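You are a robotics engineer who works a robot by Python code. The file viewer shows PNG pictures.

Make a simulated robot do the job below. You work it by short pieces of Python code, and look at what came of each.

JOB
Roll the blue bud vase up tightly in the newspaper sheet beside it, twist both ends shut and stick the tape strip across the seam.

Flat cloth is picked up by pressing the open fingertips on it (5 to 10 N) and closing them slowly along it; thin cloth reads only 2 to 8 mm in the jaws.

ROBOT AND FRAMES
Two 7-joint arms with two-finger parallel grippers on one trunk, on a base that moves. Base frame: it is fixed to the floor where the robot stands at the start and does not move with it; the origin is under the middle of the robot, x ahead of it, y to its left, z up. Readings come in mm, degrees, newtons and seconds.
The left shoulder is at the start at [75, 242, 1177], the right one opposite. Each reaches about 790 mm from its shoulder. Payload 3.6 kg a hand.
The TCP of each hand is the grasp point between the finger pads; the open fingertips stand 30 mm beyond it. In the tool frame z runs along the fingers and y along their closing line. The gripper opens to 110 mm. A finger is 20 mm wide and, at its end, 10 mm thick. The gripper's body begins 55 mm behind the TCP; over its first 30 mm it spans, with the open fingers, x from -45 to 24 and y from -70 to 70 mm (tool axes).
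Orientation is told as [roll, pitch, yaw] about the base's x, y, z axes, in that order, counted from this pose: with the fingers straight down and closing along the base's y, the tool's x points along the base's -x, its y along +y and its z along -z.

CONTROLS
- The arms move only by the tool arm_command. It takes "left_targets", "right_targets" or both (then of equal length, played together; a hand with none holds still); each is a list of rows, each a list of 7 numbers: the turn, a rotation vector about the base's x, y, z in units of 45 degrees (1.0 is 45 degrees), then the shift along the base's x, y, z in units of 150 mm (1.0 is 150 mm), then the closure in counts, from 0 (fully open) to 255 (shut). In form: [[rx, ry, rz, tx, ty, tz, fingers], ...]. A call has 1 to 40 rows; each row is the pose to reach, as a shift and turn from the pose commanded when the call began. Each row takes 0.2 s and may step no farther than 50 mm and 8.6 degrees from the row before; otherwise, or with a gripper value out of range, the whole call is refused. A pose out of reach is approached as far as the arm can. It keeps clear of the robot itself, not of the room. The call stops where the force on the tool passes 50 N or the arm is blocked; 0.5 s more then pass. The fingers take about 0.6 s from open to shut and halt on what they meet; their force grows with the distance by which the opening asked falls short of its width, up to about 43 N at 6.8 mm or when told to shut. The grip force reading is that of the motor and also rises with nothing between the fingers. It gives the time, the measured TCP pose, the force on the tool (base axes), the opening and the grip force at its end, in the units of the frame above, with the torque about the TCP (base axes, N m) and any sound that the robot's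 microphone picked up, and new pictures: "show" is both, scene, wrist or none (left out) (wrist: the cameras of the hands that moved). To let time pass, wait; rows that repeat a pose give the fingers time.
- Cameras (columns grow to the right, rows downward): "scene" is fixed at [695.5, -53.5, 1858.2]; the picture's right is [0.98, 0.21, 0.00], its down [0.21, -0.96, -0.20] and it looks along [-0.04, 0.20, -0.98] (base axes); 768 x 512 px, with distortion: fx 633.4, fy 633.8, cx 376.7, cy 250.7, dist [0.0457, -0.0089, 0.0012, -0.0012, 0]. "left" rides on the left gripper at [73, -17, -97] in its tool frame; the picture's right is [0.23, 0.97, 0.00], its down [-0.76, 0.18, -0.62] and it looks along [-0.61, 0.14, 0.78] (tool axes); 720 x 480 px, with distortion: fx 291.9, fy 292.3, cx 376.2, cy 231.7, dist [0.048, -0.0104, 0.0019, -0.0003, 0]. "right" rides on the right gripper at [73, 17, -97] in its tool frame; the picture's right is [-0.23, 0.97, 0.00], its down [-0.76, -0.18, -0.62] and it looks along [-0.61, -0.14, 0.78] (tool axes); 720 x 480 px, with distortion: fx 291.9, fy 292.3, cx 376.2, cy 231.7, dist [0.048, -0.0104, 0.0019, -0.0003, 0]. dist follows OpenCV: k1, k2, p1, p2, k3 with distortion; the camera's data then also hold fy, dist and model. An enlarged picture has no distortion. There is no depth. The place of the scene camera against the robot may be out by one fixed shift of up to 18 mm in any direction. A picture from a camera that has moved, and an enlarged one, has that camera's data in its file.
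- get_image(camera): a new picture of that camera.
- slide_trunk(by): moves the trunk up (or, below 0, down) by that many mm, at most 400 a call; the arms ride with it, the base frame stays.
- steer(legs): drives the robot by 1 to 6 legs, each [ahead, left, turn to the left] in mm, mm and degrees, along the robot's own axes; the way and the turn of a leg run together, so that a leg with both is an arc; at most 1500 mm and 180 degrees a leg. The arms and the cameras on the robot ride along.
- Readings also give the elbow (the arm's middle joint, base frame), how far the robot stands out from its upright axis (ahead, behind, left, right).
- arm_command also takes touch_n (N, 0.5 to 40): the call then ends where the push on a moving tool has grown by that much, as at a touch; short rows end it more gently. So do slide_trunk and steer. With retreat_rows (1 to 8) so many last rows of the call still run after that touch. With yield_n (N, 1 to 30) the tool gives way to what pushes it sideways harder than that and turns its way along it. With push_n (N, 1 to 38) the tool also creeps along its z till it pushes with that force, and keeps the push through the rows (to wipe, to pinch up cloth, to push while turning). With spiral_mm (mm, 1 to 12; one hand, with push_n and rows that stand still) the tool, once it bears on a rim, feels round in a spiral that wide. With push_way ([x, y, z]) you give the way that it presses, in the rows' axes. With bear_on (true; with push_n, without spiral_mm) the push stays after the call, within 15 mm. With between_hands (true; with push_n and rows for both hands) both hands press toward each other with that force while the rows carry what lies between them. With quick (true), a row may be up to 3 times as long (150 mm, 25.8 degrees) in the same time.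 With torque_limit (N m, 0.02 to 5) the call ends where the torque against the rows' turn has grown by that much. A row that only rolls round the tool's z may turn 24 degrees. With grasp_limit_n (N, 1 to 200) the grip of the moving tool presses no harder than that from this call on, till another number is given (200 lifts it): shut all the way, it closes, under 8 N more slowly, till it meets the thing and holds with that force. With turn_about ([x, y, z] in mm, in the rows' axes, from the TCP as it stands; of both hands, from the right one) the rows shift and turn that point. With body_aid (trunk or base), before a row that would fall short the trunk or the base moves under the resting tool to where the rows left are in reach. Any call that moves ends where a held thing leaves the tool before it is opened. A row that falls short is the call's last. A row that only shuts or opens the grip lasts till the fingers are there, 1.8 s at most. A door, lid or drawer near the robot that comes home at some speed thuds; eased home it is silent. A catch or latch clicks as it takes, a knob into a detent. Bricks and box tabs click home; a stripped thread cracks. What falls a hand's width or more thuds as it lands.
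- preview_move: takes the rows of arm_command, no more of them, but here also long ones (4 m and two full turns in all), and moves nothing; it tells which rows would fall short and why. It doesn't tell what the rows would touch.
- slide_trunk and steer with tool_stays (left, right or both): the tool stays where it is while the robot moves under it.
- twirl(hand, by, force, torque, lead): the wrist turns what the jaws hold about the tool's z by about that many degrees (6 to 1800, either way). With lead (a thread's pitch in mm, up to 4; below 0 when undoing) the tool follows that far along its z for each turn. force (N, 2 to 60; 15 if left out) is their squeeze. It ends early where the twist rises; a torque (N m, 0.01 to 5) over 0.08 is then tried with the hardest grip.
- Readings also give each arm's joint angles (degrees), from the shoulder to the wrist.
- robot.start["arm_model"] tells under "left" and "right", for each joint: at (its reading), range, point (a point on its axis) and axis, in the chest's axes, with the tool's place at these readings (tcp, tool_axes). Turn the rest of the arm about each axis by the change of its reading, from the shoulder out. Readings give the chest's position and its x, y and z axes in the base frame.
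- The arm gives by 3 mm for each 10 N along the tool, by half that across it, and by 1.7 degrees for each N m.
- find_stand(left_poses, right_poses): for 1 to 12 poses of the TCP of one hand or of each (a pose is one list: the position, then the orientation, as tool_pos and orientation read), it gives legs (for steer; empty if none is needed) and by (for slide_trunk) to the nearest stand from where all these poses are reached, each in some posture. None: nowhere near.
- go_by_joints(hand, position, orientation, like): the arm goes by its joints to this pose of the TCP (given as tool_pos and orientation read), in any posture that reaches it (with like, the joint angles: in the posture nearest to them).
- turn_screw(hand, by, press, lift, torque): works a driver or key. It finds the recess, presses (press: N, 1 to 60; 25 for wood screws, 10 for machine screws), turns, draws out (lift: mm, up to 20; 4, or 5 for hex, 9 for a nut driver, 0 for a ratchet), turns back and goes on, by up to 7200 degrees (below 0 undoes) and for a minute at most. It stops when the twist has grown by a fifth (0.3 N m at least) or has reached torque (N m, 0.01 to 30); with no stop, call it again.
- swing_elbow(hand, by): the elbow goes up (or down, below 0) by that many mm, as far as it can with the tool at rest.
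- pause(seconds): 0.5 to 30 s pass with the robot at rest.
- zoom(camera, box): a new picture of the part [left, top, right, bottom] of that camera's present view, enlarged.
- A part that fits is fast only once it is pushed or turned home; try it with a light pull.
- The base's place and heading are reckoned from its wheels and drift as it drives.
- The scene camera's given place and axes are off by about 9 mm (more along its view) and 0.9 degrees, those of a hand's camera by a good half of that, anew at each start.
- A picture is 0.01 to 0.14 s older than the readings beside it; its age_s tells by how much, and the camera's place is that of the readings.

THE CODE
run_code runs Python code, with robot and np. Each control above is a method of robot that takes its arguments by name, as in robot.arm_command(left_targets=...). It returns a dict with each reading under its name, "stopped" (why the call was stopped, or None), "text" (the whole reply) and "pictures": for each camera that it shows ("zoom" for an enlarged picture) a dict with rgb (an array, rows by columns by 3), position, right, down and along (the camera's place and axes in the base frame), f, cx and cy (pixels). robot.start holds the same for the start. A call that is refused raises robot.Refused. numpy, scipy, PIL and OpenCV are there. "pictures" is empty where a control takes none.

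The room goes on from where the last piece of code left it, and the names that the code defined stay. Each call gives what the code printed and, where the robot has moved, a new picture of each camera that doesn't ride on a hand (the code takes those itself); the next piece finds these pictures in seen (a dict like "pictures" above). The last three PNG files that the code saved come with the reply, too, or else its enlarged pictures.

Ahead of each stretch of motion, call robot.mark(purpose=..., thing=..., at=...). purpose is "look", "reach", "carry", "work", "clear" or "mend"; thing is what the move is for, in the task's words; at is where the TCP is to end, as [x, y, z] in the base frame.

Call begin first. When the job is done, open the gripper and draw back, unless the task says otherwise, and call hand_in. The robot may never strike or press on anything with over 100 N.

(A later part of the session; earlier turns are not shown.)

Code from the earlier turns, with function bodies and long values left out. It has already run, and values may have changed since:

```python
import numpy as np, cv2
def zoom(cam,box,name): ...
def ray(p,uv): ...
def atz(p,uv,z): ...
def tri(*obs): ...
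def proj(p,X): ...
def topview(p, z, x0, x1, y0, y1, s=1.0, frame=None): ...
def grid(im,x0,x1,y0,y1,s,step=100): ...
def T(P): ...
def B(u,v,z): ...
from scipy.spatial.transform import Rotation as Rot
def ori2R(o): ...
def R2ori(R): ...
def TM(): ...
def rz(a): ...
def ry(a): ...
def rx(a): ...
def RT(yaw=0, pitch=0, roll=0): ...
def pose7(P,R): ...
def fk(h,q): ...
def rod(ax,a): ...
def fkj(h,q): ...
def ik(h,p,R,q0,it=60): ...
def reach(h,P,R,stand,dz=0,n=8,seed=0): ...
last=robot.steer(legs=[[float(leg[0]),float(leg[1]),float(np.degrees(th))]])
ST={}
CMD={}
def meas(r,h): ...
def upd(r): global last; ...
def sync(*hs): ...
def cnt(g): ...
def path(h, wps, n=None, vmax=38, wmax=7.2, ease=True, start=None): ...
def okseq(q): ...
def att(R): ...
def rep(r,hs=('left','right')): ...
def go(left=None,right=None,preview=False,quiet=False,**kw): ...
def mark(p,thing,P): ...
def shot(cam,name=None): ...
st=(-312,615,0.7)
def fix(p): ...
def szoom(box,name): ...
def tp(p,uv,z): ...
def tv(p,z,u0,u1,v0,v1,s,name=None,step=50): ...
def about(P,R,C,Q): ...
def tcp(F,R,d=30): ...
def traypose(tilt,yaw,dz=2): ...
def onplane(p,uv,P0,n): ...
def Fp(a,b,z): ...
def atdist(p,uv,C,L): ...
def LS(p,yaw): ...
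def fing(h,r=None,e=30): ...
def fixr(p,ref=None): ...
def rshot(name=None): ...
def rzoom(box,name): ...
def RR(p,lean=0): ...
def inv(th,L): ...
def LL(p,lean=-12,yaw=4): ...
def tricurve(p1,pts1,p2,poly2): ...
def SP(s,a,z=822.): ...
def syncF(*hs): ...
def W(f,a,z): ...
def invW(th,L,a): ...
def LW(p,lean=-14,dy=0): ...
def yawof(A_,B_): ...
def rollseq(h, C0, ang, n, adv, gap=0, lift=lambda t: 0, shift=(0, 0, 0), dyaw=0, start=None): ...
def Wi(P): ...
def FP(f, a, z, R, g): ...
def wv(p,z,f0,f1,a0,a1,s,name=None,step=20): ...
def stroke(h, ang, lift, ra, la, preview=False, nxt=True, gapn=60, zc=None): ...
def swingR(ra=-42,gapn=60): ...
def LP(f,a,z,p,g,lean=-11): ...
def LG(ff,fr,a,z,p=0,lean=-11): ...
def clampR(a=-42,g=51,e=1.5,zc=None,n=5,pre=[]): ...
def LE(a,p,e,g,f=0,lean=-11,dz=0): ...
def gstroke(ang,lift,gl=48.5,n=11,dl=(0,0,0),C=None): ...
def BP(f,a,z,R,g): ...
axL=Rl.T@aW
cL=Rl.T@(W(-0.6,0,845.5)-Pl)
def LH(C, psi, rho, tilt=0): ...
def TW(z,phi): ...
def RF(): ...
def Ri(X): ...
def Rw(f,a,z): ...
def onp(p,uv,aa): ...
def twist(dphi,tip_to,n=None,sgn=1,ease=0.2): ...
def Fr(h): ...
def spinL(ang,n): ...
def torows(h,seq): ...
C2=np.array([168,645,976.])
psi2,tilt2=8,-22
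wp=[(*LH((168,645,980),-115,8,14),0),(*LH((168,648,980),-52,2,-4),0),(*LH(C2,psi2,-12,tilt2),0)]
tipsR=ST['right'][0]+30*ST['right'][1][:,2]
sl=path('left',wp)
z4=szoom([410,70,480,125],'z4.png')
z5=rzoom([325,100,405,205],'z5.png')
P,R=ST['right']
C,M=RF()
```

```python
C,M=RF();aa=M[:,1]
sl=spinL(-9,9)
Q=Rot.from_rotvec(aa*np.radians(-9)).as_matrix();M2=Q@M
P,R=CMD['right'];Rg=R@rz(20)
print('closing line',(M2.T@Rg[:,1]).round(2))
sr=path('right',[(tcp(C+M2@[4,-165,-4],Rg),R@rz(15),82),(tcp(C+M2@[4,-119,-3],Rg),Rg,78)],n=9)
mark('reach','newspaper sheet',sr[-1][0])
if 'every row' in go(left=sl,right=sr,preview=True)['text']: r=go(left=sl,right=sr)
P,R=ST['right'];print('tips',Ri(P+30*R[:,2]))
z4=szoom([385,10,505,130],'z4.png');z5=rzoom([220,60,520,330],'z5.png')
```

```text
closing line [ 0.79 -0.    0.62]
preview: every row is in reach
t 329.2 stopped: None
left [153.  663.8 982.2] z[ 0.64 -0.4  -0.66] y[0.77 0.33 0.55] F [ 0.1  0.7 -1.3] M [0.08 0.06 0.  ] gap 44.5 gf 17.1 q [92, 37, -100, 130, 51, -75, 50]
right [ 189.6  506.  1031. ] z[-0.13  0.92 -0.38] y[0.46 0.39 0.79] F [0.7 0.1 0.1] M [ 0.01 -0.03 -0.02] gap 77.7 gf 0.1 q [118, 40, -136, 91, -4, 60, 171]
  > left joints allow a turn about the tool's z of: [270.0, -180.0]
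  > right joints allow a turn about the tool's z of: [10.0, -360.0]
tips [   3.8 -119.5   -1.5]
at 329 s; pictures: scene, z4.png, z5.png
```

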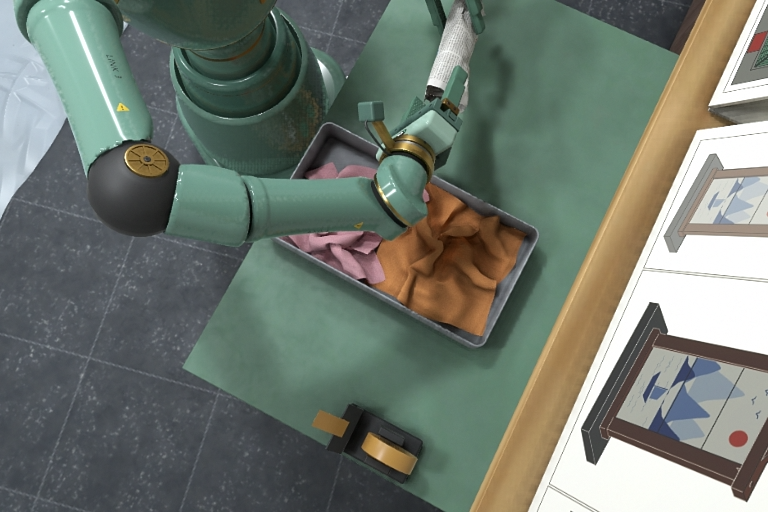

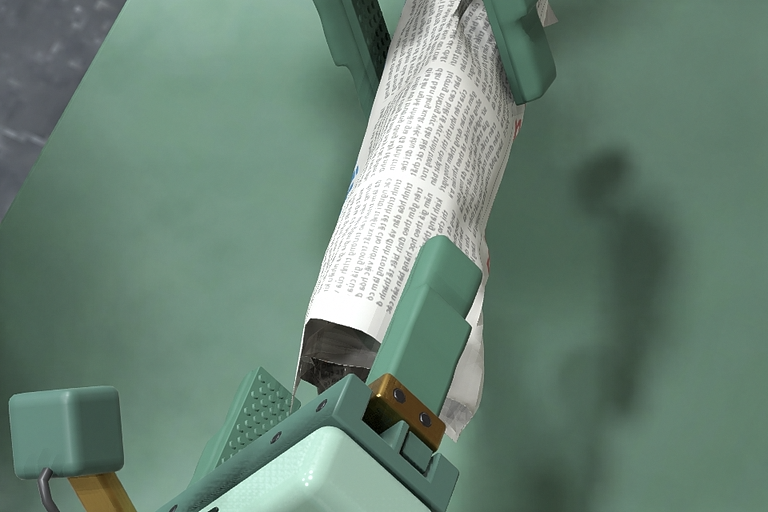

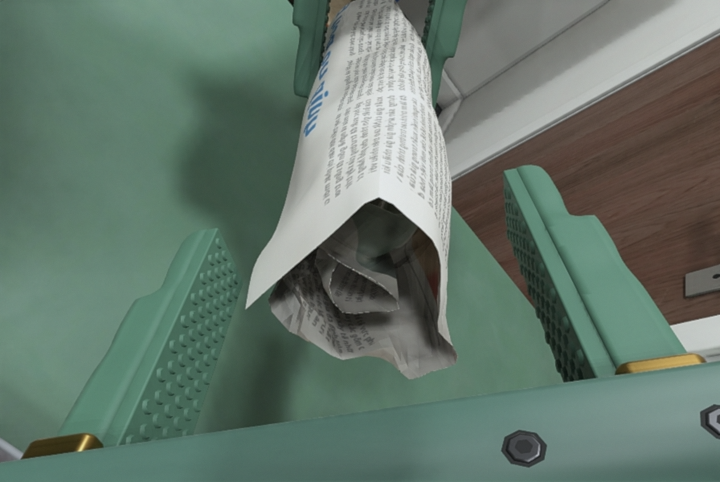

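```python
P,R=CMD['right']
P2=P+2*R[:,2]
mark('work','newspaper sheet',P2)
r=go(right=[(P2,R,50),(P2,R,0)],quiet=True)
print(last['right_finger_gap'],Fr('right'),Fr('left'))
z4=szoom([385,10,505,130],'z4.png');z5=rzoom([250,60,490,300],'z5.png')
```

```text
2.3 (array([-1.1,  1.7,  0.4]), array([ 0.03, -0.01,  0.03])) (array([ 1. , -1.8, -0. ]), array([-0.04, -0.01,  0.17]))
at 332 s; pictures: scene, z4.png, z5.png
```

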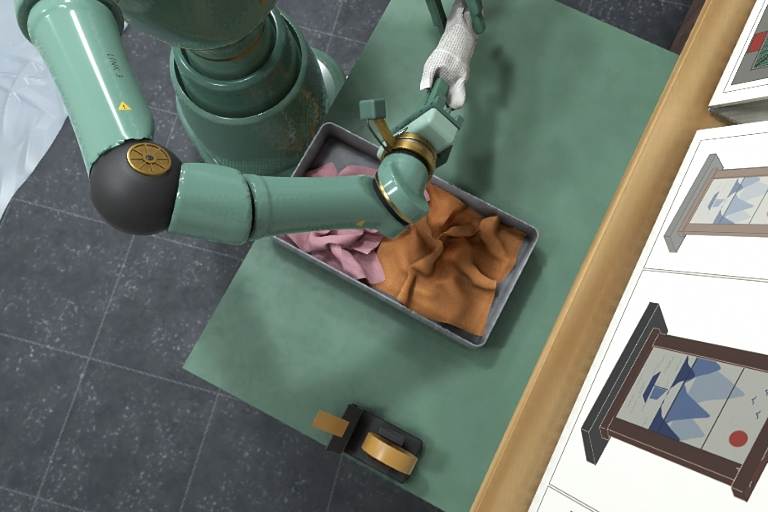

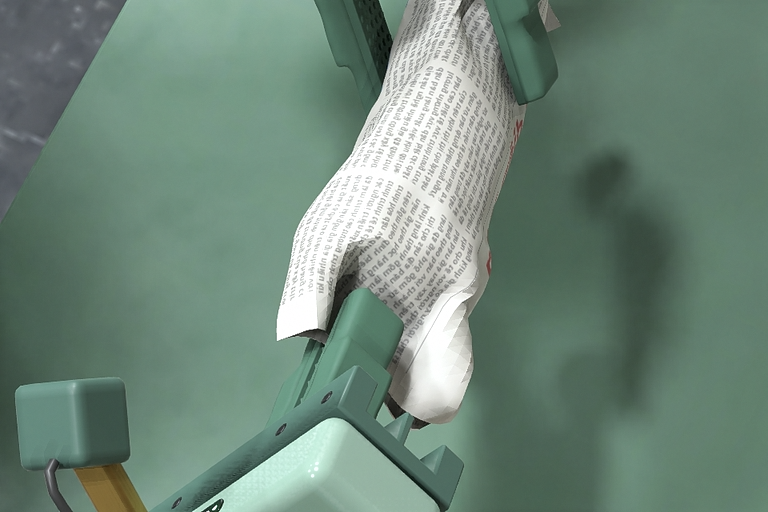

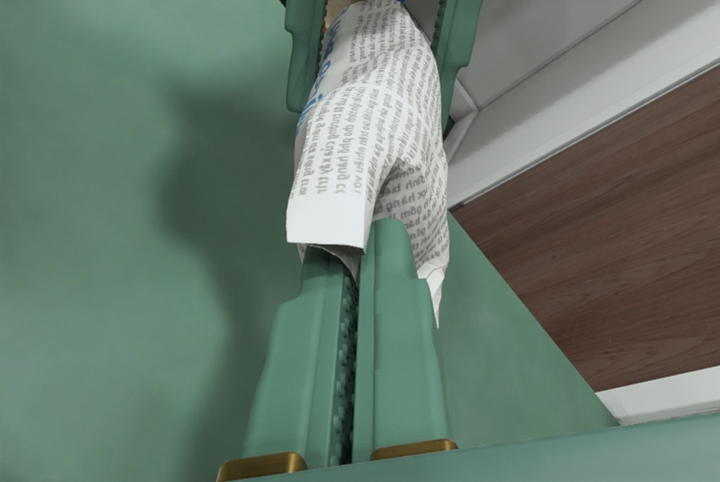

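```python
sr=twist(-140,Rw(1,-109,-1))
mark('work','newspaper sheet',sr[-1][0])
if 'every row' in go(right=sr,preview=True)['text']: r=go(right=sr)
print(Fr('right'),Fr('left'),last['left_finger_gap'])
z4=szoom([385,10,505,130],'z4.png');z5=rzoom([250,60,490,300],'z5.png')
```

```text
preview: every row is in reach
t 336.0 stopped: None
right [ 185.2  516.4 1026.9] z[-0.13  0.92 -0.37] y[-0.92 -0.25 -0.3 ] F [-1.5  5.6  0.2] M [-0.06  0.15 -0.01] gap 2.4 gf 26.2 q [95, 48, -100, 93, -37, 59, 56]
  > right joints allow a turn about the tool's z of: [150.0, -240.0]
(array([0.2, 5.2, 2.5]), array([-0.02,  0.15,  0.06])) (array([ 1.5, -7.5,  0.7]), array([-0.25, -0.18,  0.09])) 44.7
at 336 s; pictures: scene, z4.png, z5.png
```

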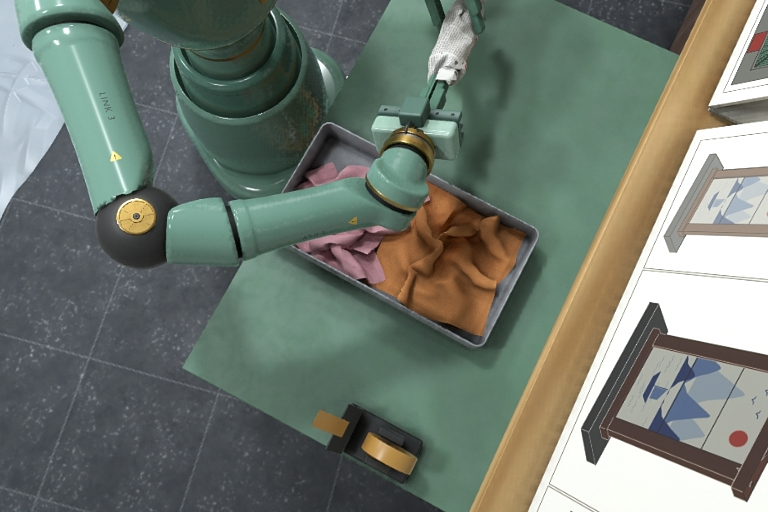

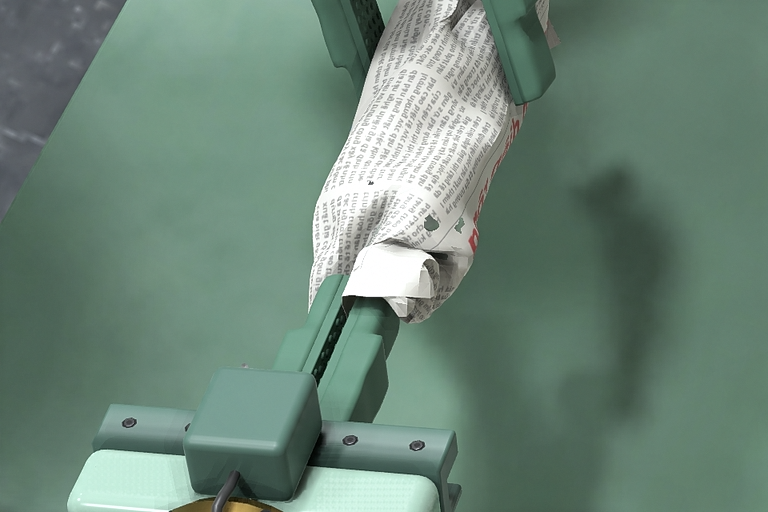

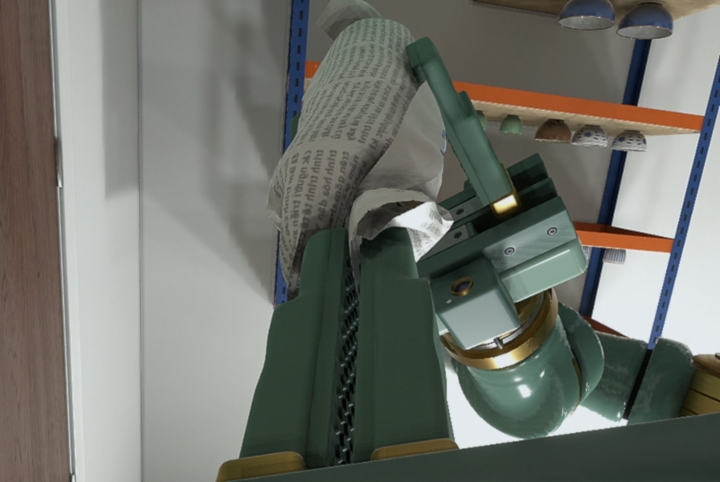

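```python
sr=twist(-110,Rw(0.5,-99,-0.5))
mark('work','newspaper sheet',sr[-1][0])
if 'every row' in go(right=sr,preview=True)['text']: r=go(right=sr)
print(Fr('right'),Fr('left'),last['left_finger_gap'])
z4=szoom([385,10,505,130],'z4.png');z5=rzoom([250,60,490,300],'z5.png')
```

```text
preview: every row is in reach
t 339.3 stopped: None
right [ 182.6  524.  1027. ] z[-0.13  0.92 -0.37] y[ 0.67 -0.19 -0.72] F [-1.3  3.1  0.4] M [-0.04  0.09 -0.05] gap 2.2 gf 25.4 q [81, 48, -80, 93, -54, 64, -44]
  > right joints allow a turn about the tool's z of: [260.0, -130.0]
(array([-0.3,  2.8,  1.8]), array([-0.03,  0.11,  0.  ])) (array([ 0.1, -3.1,  0.1]), array([-0.1 , -0.1 ,  0.06])) 44.6
at 339 s; pictures: scene, z4.png, z5.png
```

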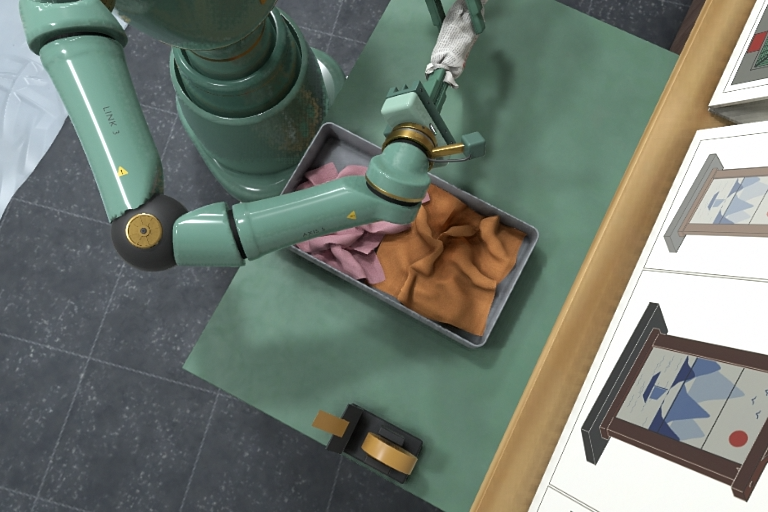

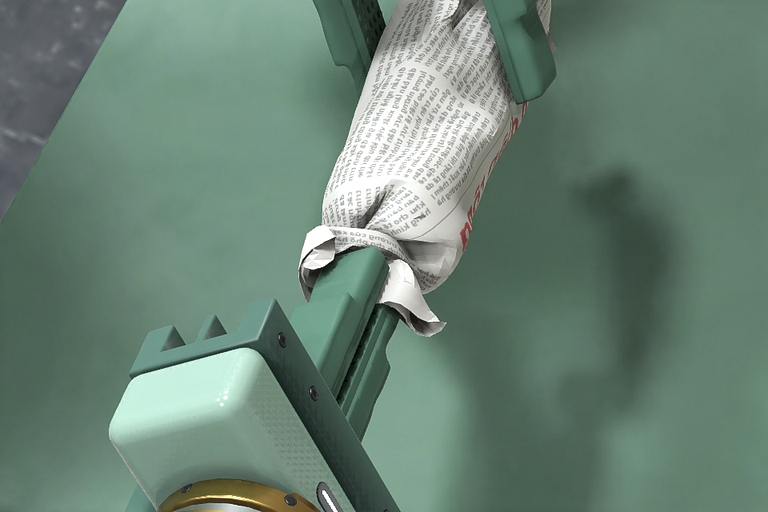

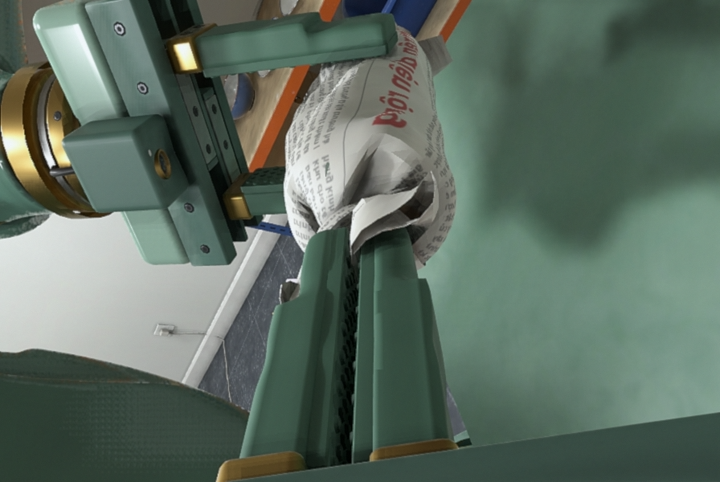

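```python
sr=twist(-122,Rw(0,-96,0))
sl=spinL(25,len(sr))
mark('work','newspaper sheet',sr[-1][0])
if 'every row' in go(left=sl,right=sr,preview=True)['text']: r=go(left=sl,right=sr)
print(Fr('right'),Fr('left'),last['left_finger_gap'])
z4=szoom([405,20,485,100],'z4.png');z5=rzoom([250,60,490,300],'z5.png')
```

```text
preview: every row is in reach
t 343.6 stopped: None
left [162.4 665.5 985.2] z[ 0.26 -0.52 -0.82] y[0.96 0.2  0.19] F [ 0.2 -2.2  0.3] M [-0.02 -0.12  0.01] gap 44.3 gf 17.7 q [100, 39, -100, 116, 91, -55, 14]
right [ 183.   527.2 1024.1] z[-0.13  0.92 -0.38] y[0.27 0.4  0.87] F [ 0.1  1.7 -0.2] M [-0.01  0.14 -0.07] gap 2.0 gf 24.7 q [70, 45, -64, 93, -69, 70, -160]
  > left joints allow a turn about the tool's z of: [180.0, -150.0]
  > right joints allow a turn about the tool's z of: [360.0, -10.0]
(array([0.3, 1.6, 0.5]), array([ 0.01,  0.16, -0.01])) (array([-0.1, -2.2, -0.6]), array([-0.03, -0.11, -0.04])) 44.3
at 344 s; pictures: scene, z4.png, z5.png
```

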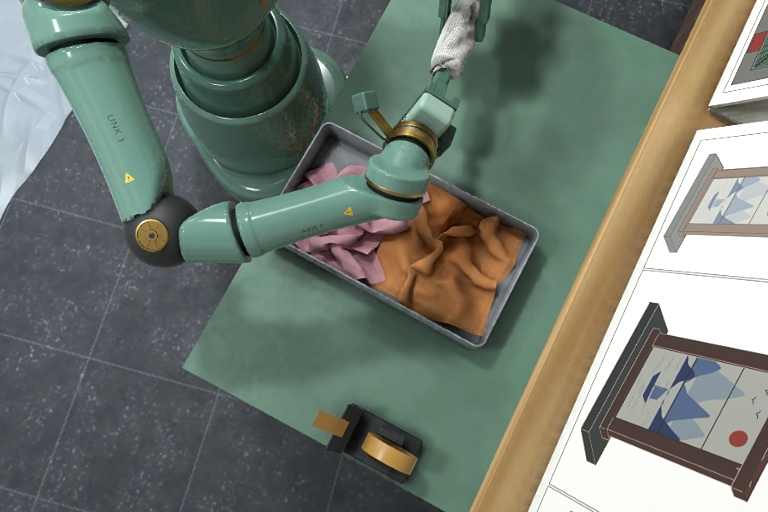

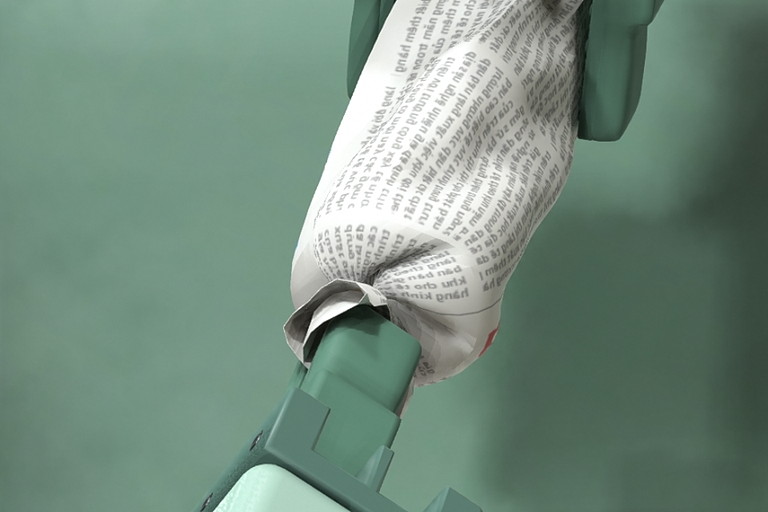

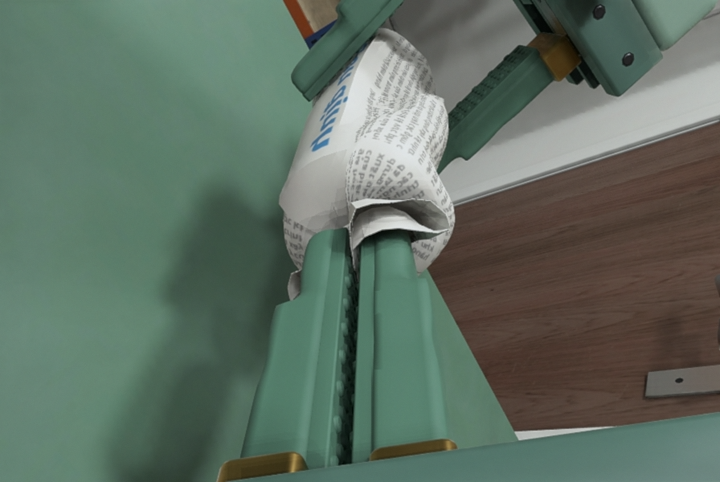

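```python
sl=spinL(30,5)
P,R=CMD['right'];sr=[(P-R[:,2]*3*k/5,R,0) for k in range(1,6)]
mark('work','newspaper sheet',sr[-1][0])
if 'every row' in go(left=sl,right=sr,preview=True)['text']: r=go(left=sl,right=sr)
print(Fr('right'),Fr('left'),last['left_finger_gap'])
z4=szoom([405,20,485,100],'z4a.png')
P,R=CMD['right']
sr=[(P,R,8)]+path('right',[(P-20*R[:,2],R,10),(P-50*R[:,2],R,22),(P-80*R[:,2],R,45)],start=(P,R,8),n=7)
mark('clear','newspaper sheet',sr[-1][0])
if 'every row' in go(right=sr,preview=True)['text']: r=go(right=sr)
z4=szoom([405,20,485,100],'z4.png');z5=rzoom([290,30,450,190],'z5.png')
```

```text
preview: every row is in reach
t 345.1 stopped: None
left [171.8 665.6 984.8] z[-0.24 -0.57 -0.79] y[ 0.96 -0.   -0.29] F [-0.7 -2.9 -0.2] M [-0.04 -0.16 -0.07] gap 44.6 gf 16.9 q [95, 31, -94, 88, 143, -77, -16]
right [ 182.9  524.7 1024.8] z[-0.13  0.92 -0.38] y[0.27 0.4  0.88] F [1.1 3.3 1. ] M [ 0.    0.11 -0.1 ] gap 1.9 gf 24.5 q [70, 45, -64, 94, -69, 70, -160]
  > left joints allow a turn about the tool's z of: [210.0, -200.0]
  > right joints allow a turn about the tool's z of: [360.0, -10.0]
(array([0.1, 2.5, 2.6]), array([ 0.04,  0.14, -0.03])) (array([-0.2, -2.5, -1.6]), array([ 0.02, -0.11, -0.13])) 44.6
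preview: every row is in reach
t 347.7 stopped: None
right [ 193.3  449.6 1055.1] z[-0.13  0.92 -0.38] y[0.27 0.4  0.87] F [ 0.3  0.8 -0.1] M [-0.01 -0.    0.01] gap 45.2 gf 0.2 q [74, 52, -63, 89, -65, 83, -169]
  > right joints allow a turn about the tool's z of: [360.0, 0.0]
at 348 s; pictures: scene, z4a.png, z4.png, z5.png
```

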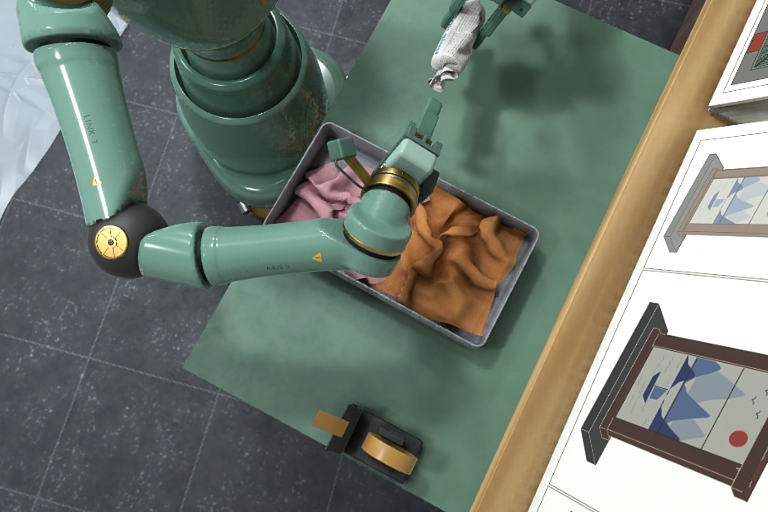

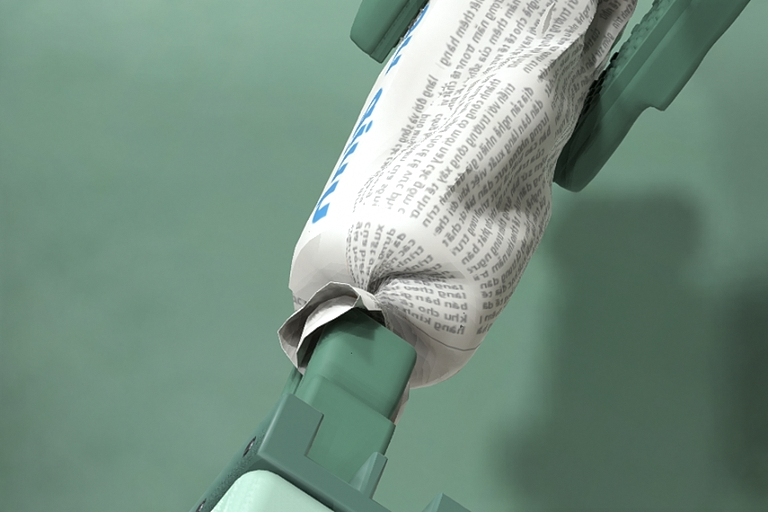

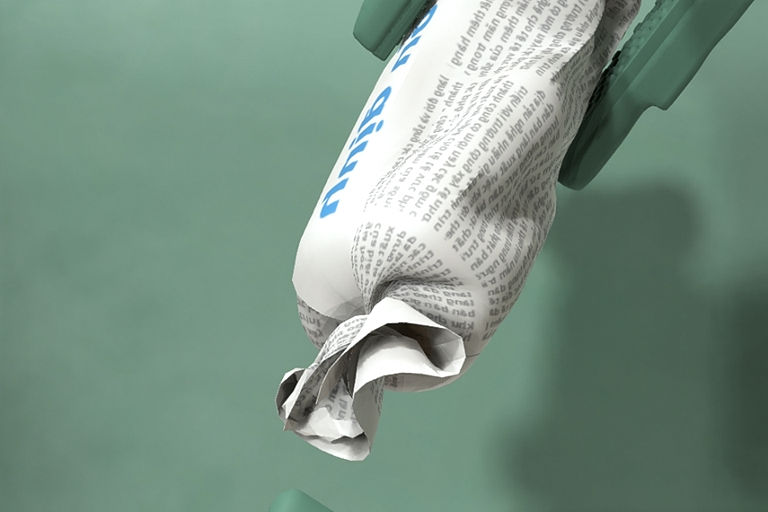

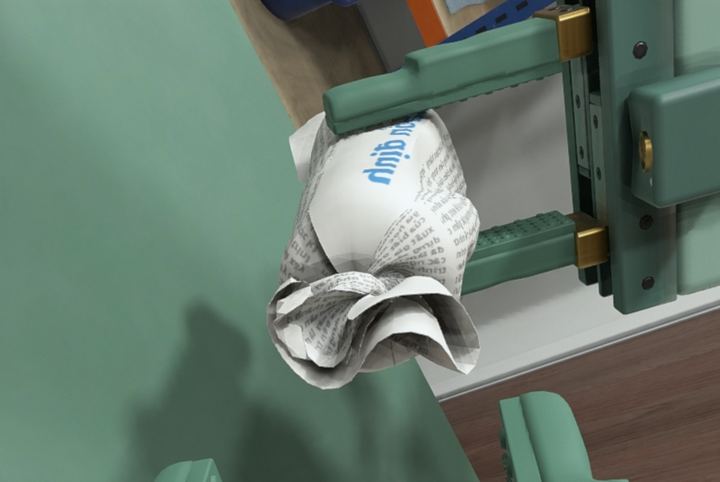

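```python
z4=szoom([418,50,468,100],'z4.png');z5=rzoom([340,80,410,170],'z5.png')
P,R=ST['right'];C,M=RF();print('R tips',Ri(P+30*R[:,2]),'y',(M.T@R[:,1]).round(2),'x',(M.T@R[:,0]).round(2),'cam',Ri(T(z5['position'])))
```

```text
R tips [  -0.1 -179.7    0.9] y [-0.26  0.01  0.97] x [-0.97 -0.01 -0.26] cam [ -69.8 -308.6    4.7]
at 348 s; pictures: z4.png, z5.png
```

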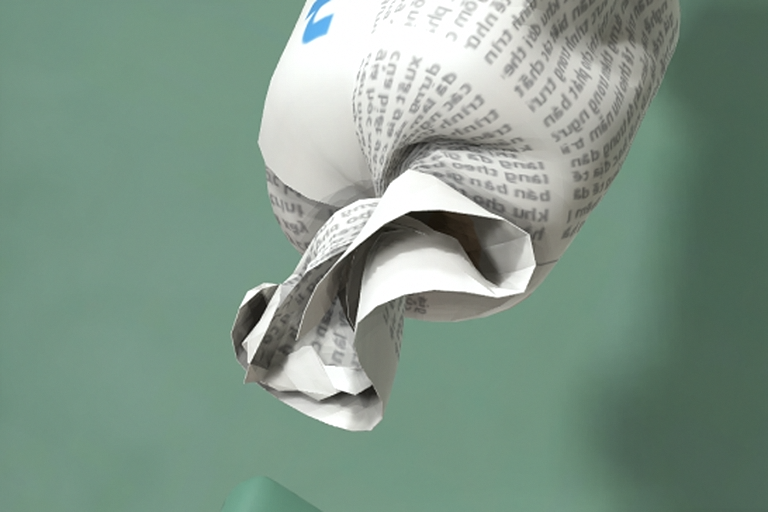

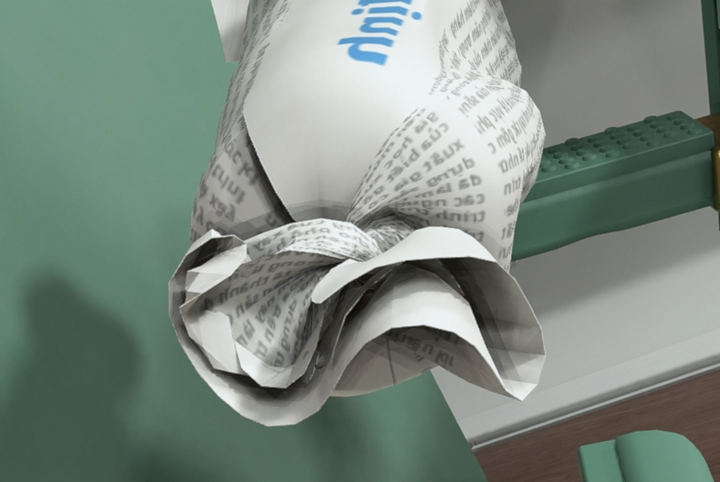

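```python
for nm,a,b in [('lobeR',(522,400),(535,270)),('lobeLb',(275,425),(375,428)),('lobeLt',(213,231),(265,284)),('mid',(318,300),(298,338)),('seam1',(244,108),(259,148))]:
    X,e=tri((z5,a),(z4,b));print(nm,Ri(T(X)),e)
C,M=RF();aa=M[:,1];n=11
sl=spinL(-35,n)
P,R=CMD['right'];t0=P+30*R[:,2]
Q=Rot.from_rotvec(aa*np.radians(-35)).as_matrix()
t1=C+Q@(M@np.array([1,-103,-1.]))
sr=[]
for k in range(1,n+1):
    t=k/n;s=0.8*t+0.2*(0.5-0.5*np.cos(np.pi*t));Rk=R@rz(215*s)
    sr.append((tcp(t0+(t1-t0)*(0.35*t+0.65*t**2.5),Rk),Rk,min(68,48+8*k)))
print([round(np.degrees(Rot.from_matrix(b[1]@a[1].T).magnitude())) for a,b in zip(sr[:-1],sr[1:])])
mark('reach','newspaper sheet',sr[-1][0])
if 'every row' in go(left=sl,right=sr,preview=True)['text']: r=go(left=sl,right=sr,quick=True)
P,R=ST['right'];print('tips',Ri(P+30*R[:,2]))
z4=szoom([405,20,485,100],'z4.png');z5=rzoom([220,60,520,330],'z5.png')
```

```text
lobeR [  12.1 -106.9   26. ] [3.8, 3.8]
lobeLb [  15.3 -113.2   -6.4] [2.7, 2.7]
lobeLt [ -3.7 -95.1 -16. ] [2.9, 2.9]
mid [  -3.5 -117.6   -1.2] [3.1, 3.1]
seam1 [-14.6 -78.1 -13.1] [2.6, 2.6]
[18, 20, 21, 22, 22, 22, 21, 20, 18, 17]
preview: every row is in reach
t 350.8 stopped: None
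left [159.3 665.3 985.2] z[ 0.34 -0.5  -0.8 ] y[0.94 0.23 0.26] F [ 0.9 -0.6 -1.5] M [ 0.04  0.06 -0.02] gap 44.9 gf 17.8 q [102, 39, -103, 119, 81, -54, 23]
right [ 183.   518.1 1026. ] z[-0.13  0.92 -0.38] y[-0.77 -0.33 -0.55] F [-0.3 -0.2  0.3] M [ 0.02 -0.   -0.02] gap 67.9 gf 0.2 q [91, 49, -95, 93, -42, 59, 42]
  > left joints allow a turn about the tool's z of: [240.0, -150.0]
  > right joints allow a turn about the tool's z of: [170.0, -230.0]
tips [  -1.1 -105.    -0.3]
at 351 s; pictures: scene, z4.png, z5.png
```

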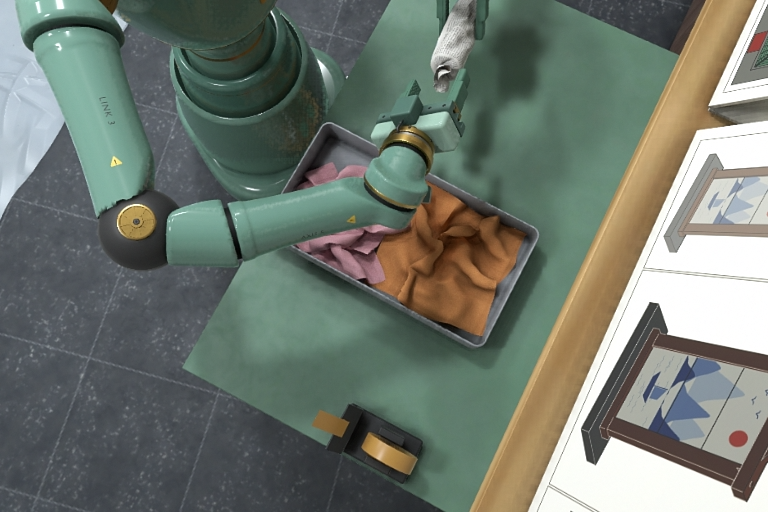

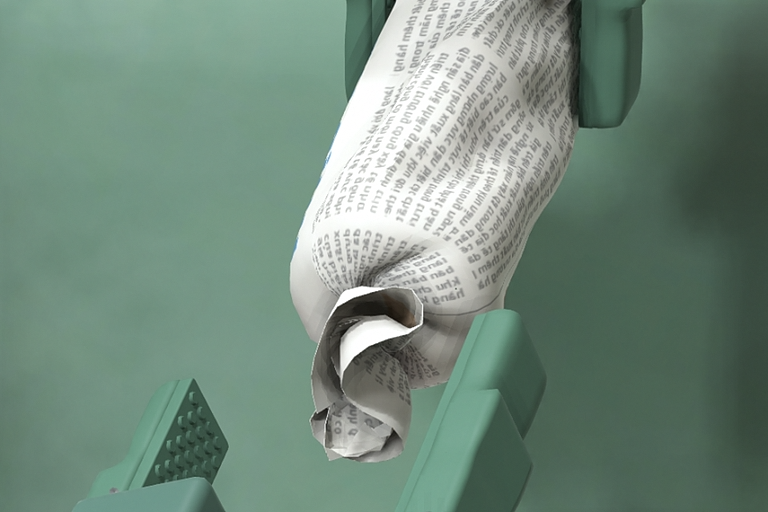

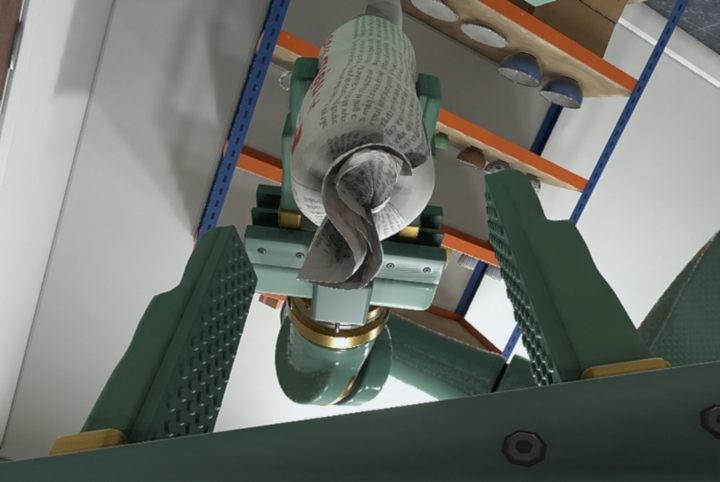

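```python
P,R=CMD['right']
P2=tcp(Rw(2,-98,0),R)
mark('work','newspaper sheet',P2)
r=go(right=[((P+P2)/2,R,45),(P2,R,25),(P2,R,0)],quiet=True)
print(last['right_finger_gap'],Fr('right'),Fr('left'))
z5=rzoom([250,60,490,300],'z5a.png')
if last['right_finger_gap']>1.4:
    sr=twist(-120,Rw(0.5,-97,0))
    if 'every row' in go(right=sr,preview=True)['text']: r=go(right=sr)
    print(Fr('right'),Fr('left'),last['left_finger_gap'])
z4=szoom([405,20,485,100],'z4.png');z5=rzoom([250,60,490,300],'z5.png')
```

```text
1.8 (array([ 0.1, -0.6,  0.6]), array([-0.01,  0.01,  0.  ])) (array([ 0.1,  0.8, -1.5]), array([ 0.05, -0.01,  0.03]))
preview: every row is in reach
t 357.6 stopped: None
right [ 184.1  522.7 1024.3] z[-0.13  0.92 -0.37] y[ 0.93 -0.02 -0.37] F [0.7 0.2 0.6] M [-0.01  0.07 -0.07] gap 1.9 gf 27.3 q [76, 47, -74, 93, -59, 66, -69]
  > right joints allow a turn about the tool's z of: [290.0, -110.0]
(array([ 0.7, -0.1,  0.6]), array([ 0.  ,  0.09, -0.04])) (array([-0.5,  0.1, -1.4]), array([ 0.02, -0.05, -0.05])) 44.9
at 358 s; pictures: scene, z5a.png, z4.png, z5.png
```

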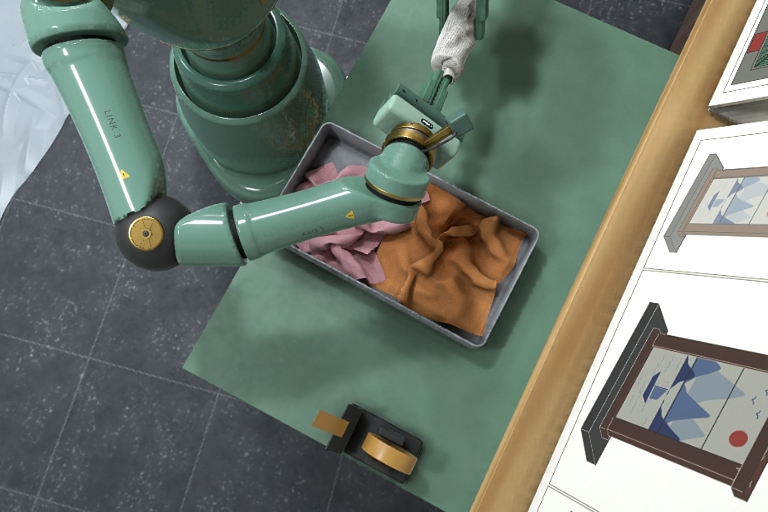

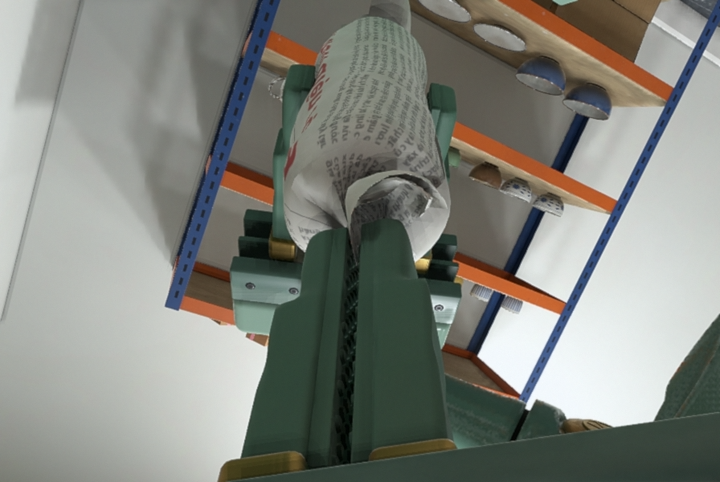

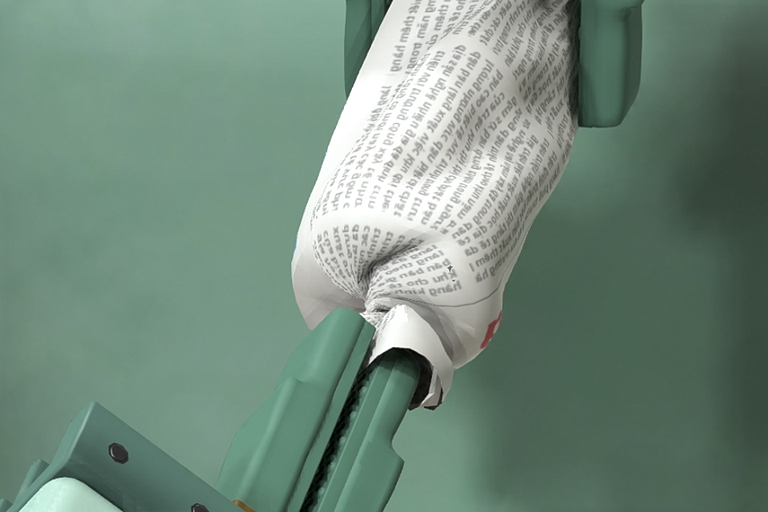

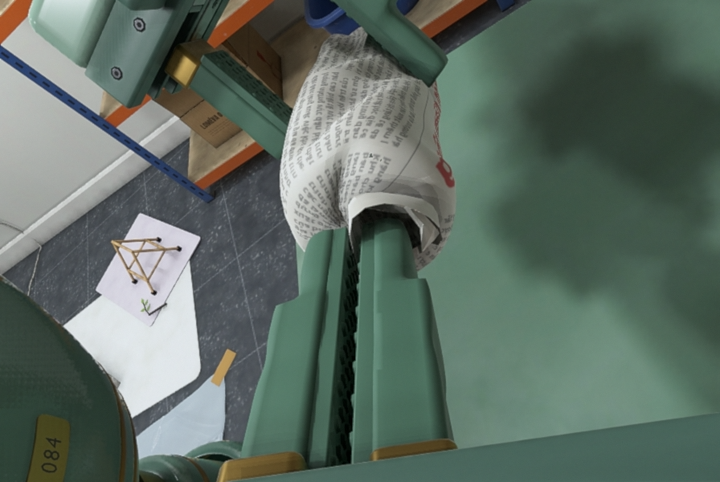

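```python
sr=twist(-92,Rw(0,-98.5,0))
sl=spinL(43,len(sr))
mark('work','newspaper sheet',sr[-1][0])
if 'every row' in go(left=sl,right=sr,preview=True)['text']: r=go(left=sl,right=sr)
print(Fr('right'),Fr('left'),last['left_finger_gap'])
z4=szoom([405,20,485,100],'z4a.png')
P,R=CMD['right']
sr=[(P,R,8)]+path('right',[(P-20*R[:,2],R,10),(P-45*R[:,2],R,22),(P-70*R[:,2],R,40)],start=(P,R,8),n=6)
mark('clear','newspaper sheet',sr[-1][0])
if 'every row' in go(right=sr,preview=True)['text']: r=go(right=sr)
z4=szoom([405,10,495,100],'z4.png');z5=rzoom([290,20,460,190],'z5.png')
```

```text
preview: every row is in reach
t 360.8 stopped: None
left [172.6 665.3 984.7] z[-0.37 -0.57 -0.73] y[ 0.91 -0.06 -0.41] F [-2.4 -2.2  0. ] M [-0.11 -0.26 -0.2 ] gap 44.7 gf 17.0 q [94, 28, -94, 80, 155, -86, -19]
right [ 181.8  523.7 1024.9] z[-0.13  0.92 -0.38] y[0.32 0.4  0.86] F [ 2.9  1.9 -0.2] M [-0.01  0.11 -0.13] gap 2.2 gf 28.3 q [69, 45, -64, 94, -69, 71, -157]
  > left joints allow a turn about the tool's z of: [210.0, -200.0]
  > right joints allow a turn about the tool's z of: [360.0, -10.0]
(array([2.1, 1.5, 2.4]), array([ 0.05,  0.15, -0.05])) (array([-1.5, -1.7, -2.3]), array([ 0.08, -0.14, -0.3 ])) 44.7
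preview: every row is in reach
t 362.8 stopped: None
right [ 190.8  458.8 1051.1] z[-0.13  0.92 -0.38] y[0.32 0.4  0.86] F [0.8 0.3 1.1] M [-0.01 -0.02  0.02] gap 40.4 gf 0.0 q [72, 52, -61, 90, -67, 82, -165]
  > right joints allow a turn about the tool's z of: [360.0, -10.0]
at 363 s; pictures: scene, z4a.png, z4.png, z5.png
```

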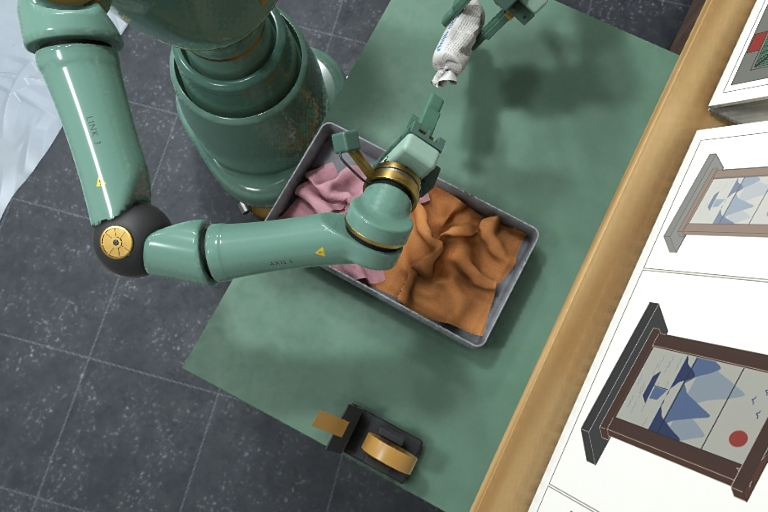

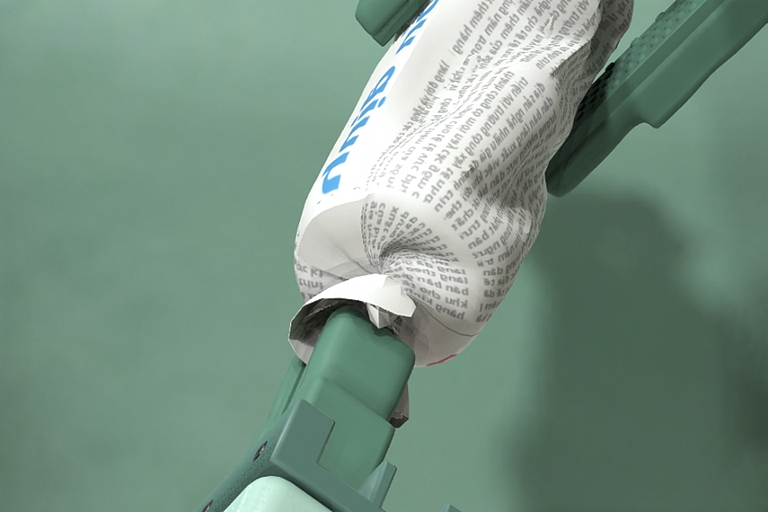

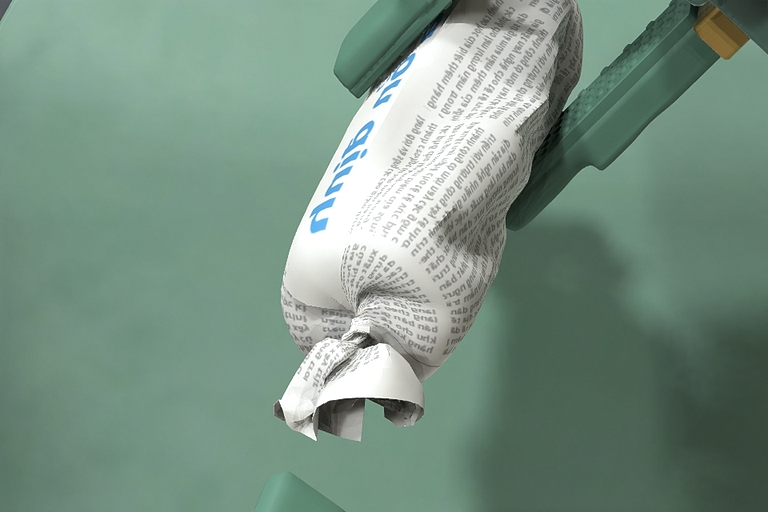

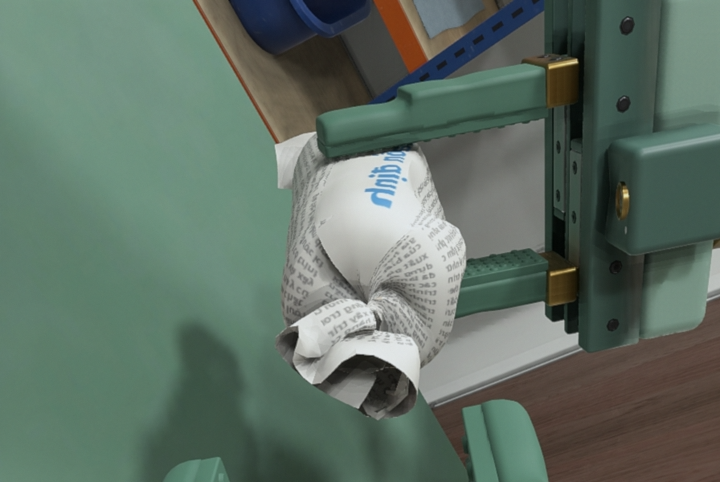

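```python
z5=rzoom([345,45,405,125],'z5.png')
zt=szoom([300,390,380,460],'zt.png')
zs=szoom([295,380,435,495],'zs.png')
```

```text
at 363 s; pictures: z5.png, zt.png, zs.png
```

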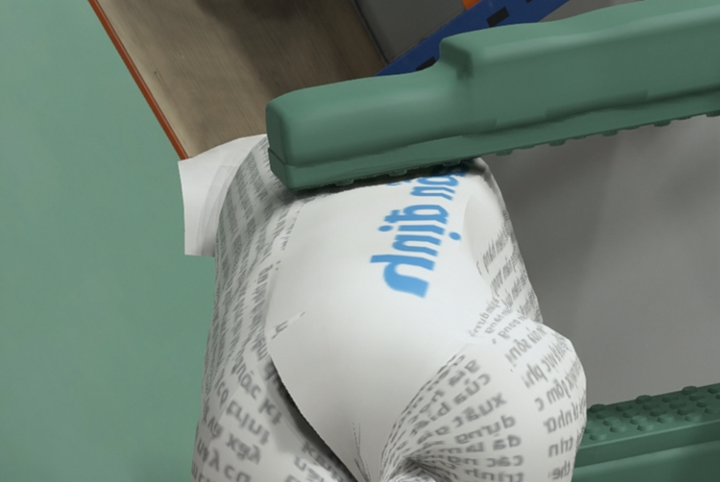

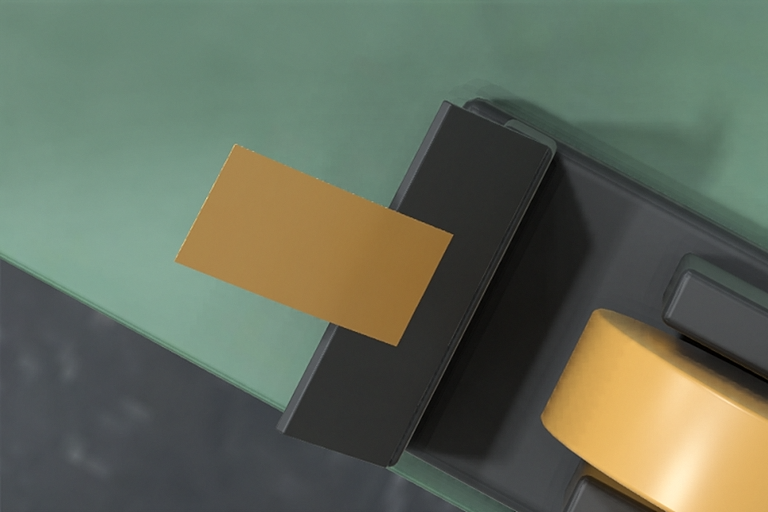

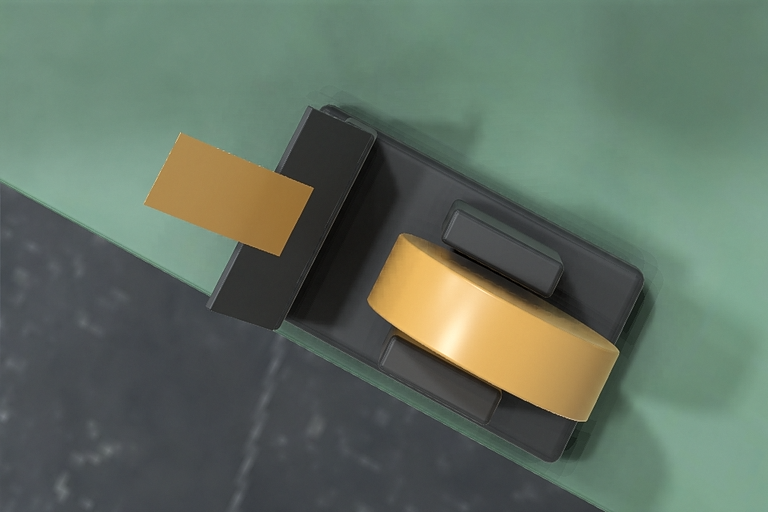

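```python
def oncyl(p,uv,r=23.5,c=(0,0)):
    C,M=RF();o,d=ray(p,uv);o=M.T@(T(o)-C)-[c[0],0,c[1]];d=M.T@(TM().T@d)
    A_=d[0]**2+d[2]**2;B_=2*(o[0]*d[0]+o[2]*d[2]);C_=o[0]**2+o[2]**2-r*r
    D=B_*B_-4*A_*C_
    if D<0: return None
    X=o+d*(-B_-np.sqrt(D))/(2*A_)
    return X.round(1).tolist(),round(float(np.degrees(np.arctan2(-X[0],-X[2]))))
for uv in [(305,200),(285,250),(268,305),(266,340),(300,400)]: print(uv,[oncyl(z5,uv,r_) for r_ in (22,24)])
print('L fingertip corner seen at',proj(z5,B(*Rw(0,0,0))).round(), {k:(Ri(T(v)).tolist(),proj(z5,v).round().tolist()) for k,v in fing('left').items() if k[0]==-1})
for nm,uv in [('free1',(235,145)),('free2',(175,261)),('st1',(453,235)),('st2',(398,346)),('plateTop1',(445,101)),('plateTop2',(277,432)),('plateBot1',(556,150)),('plateBot2',(392,467))]:
    print(nm,[tp(zt,uv,z).tolist() for z in (890,915,940)])
print(T(zt['position']))
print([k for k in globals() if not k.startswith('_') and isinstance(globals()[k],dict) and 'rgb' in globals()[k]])
```

```text
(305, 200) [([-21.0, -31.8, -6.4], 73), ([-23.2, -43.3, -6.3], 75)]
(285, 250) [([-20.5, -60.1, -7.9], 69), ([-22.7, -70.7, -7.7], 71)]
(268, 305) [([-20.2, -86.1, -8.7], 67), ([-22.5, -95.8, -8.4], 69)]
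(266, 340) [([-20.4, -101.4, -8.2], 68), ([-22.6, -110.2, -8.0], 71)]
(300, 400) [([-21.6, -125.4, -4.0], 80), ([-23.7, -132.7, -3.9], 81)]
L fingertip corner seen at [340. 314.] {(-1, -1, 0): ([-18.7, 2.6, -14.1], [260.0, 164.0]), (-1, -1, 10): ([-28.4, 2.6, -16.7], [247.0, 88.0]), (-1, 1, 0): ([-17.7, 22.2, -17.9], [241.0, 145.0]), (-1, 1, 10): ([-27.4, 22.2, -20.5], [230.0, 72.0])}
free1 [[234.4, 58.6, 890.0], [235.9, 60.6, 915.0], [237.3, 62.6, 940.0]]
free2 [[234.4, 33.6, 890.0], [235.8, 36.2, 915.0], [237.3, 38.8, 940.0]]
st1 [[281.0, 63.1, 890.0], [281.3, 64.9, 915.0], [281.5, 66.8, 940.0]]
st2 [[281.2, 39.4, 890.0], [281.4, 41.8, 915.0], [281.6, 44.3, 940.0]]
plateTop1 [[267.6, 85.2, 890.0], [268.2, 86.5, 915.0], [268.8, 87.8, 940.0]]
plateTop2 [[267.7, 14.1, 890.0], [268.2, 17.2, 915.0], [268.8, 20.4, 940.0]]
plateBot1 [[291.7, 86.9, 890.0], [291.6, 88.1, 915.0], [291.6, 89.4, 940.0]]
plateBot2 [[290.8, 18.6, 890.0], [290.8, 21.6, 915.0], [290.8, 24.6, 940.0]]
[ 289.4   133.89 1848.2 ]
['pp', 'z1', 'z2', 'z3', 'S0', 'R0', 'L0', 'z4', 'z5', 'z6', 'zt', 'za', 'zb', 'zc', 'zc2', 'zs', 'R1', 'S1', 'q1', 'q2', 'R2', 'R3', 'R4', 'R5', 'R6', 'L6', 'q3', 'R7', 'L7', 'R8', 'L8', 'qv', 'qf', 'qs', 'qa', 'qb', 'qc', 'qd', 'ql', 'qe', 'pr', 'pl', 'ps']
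at 363 s; pictures: none, as the robot has not moved
```

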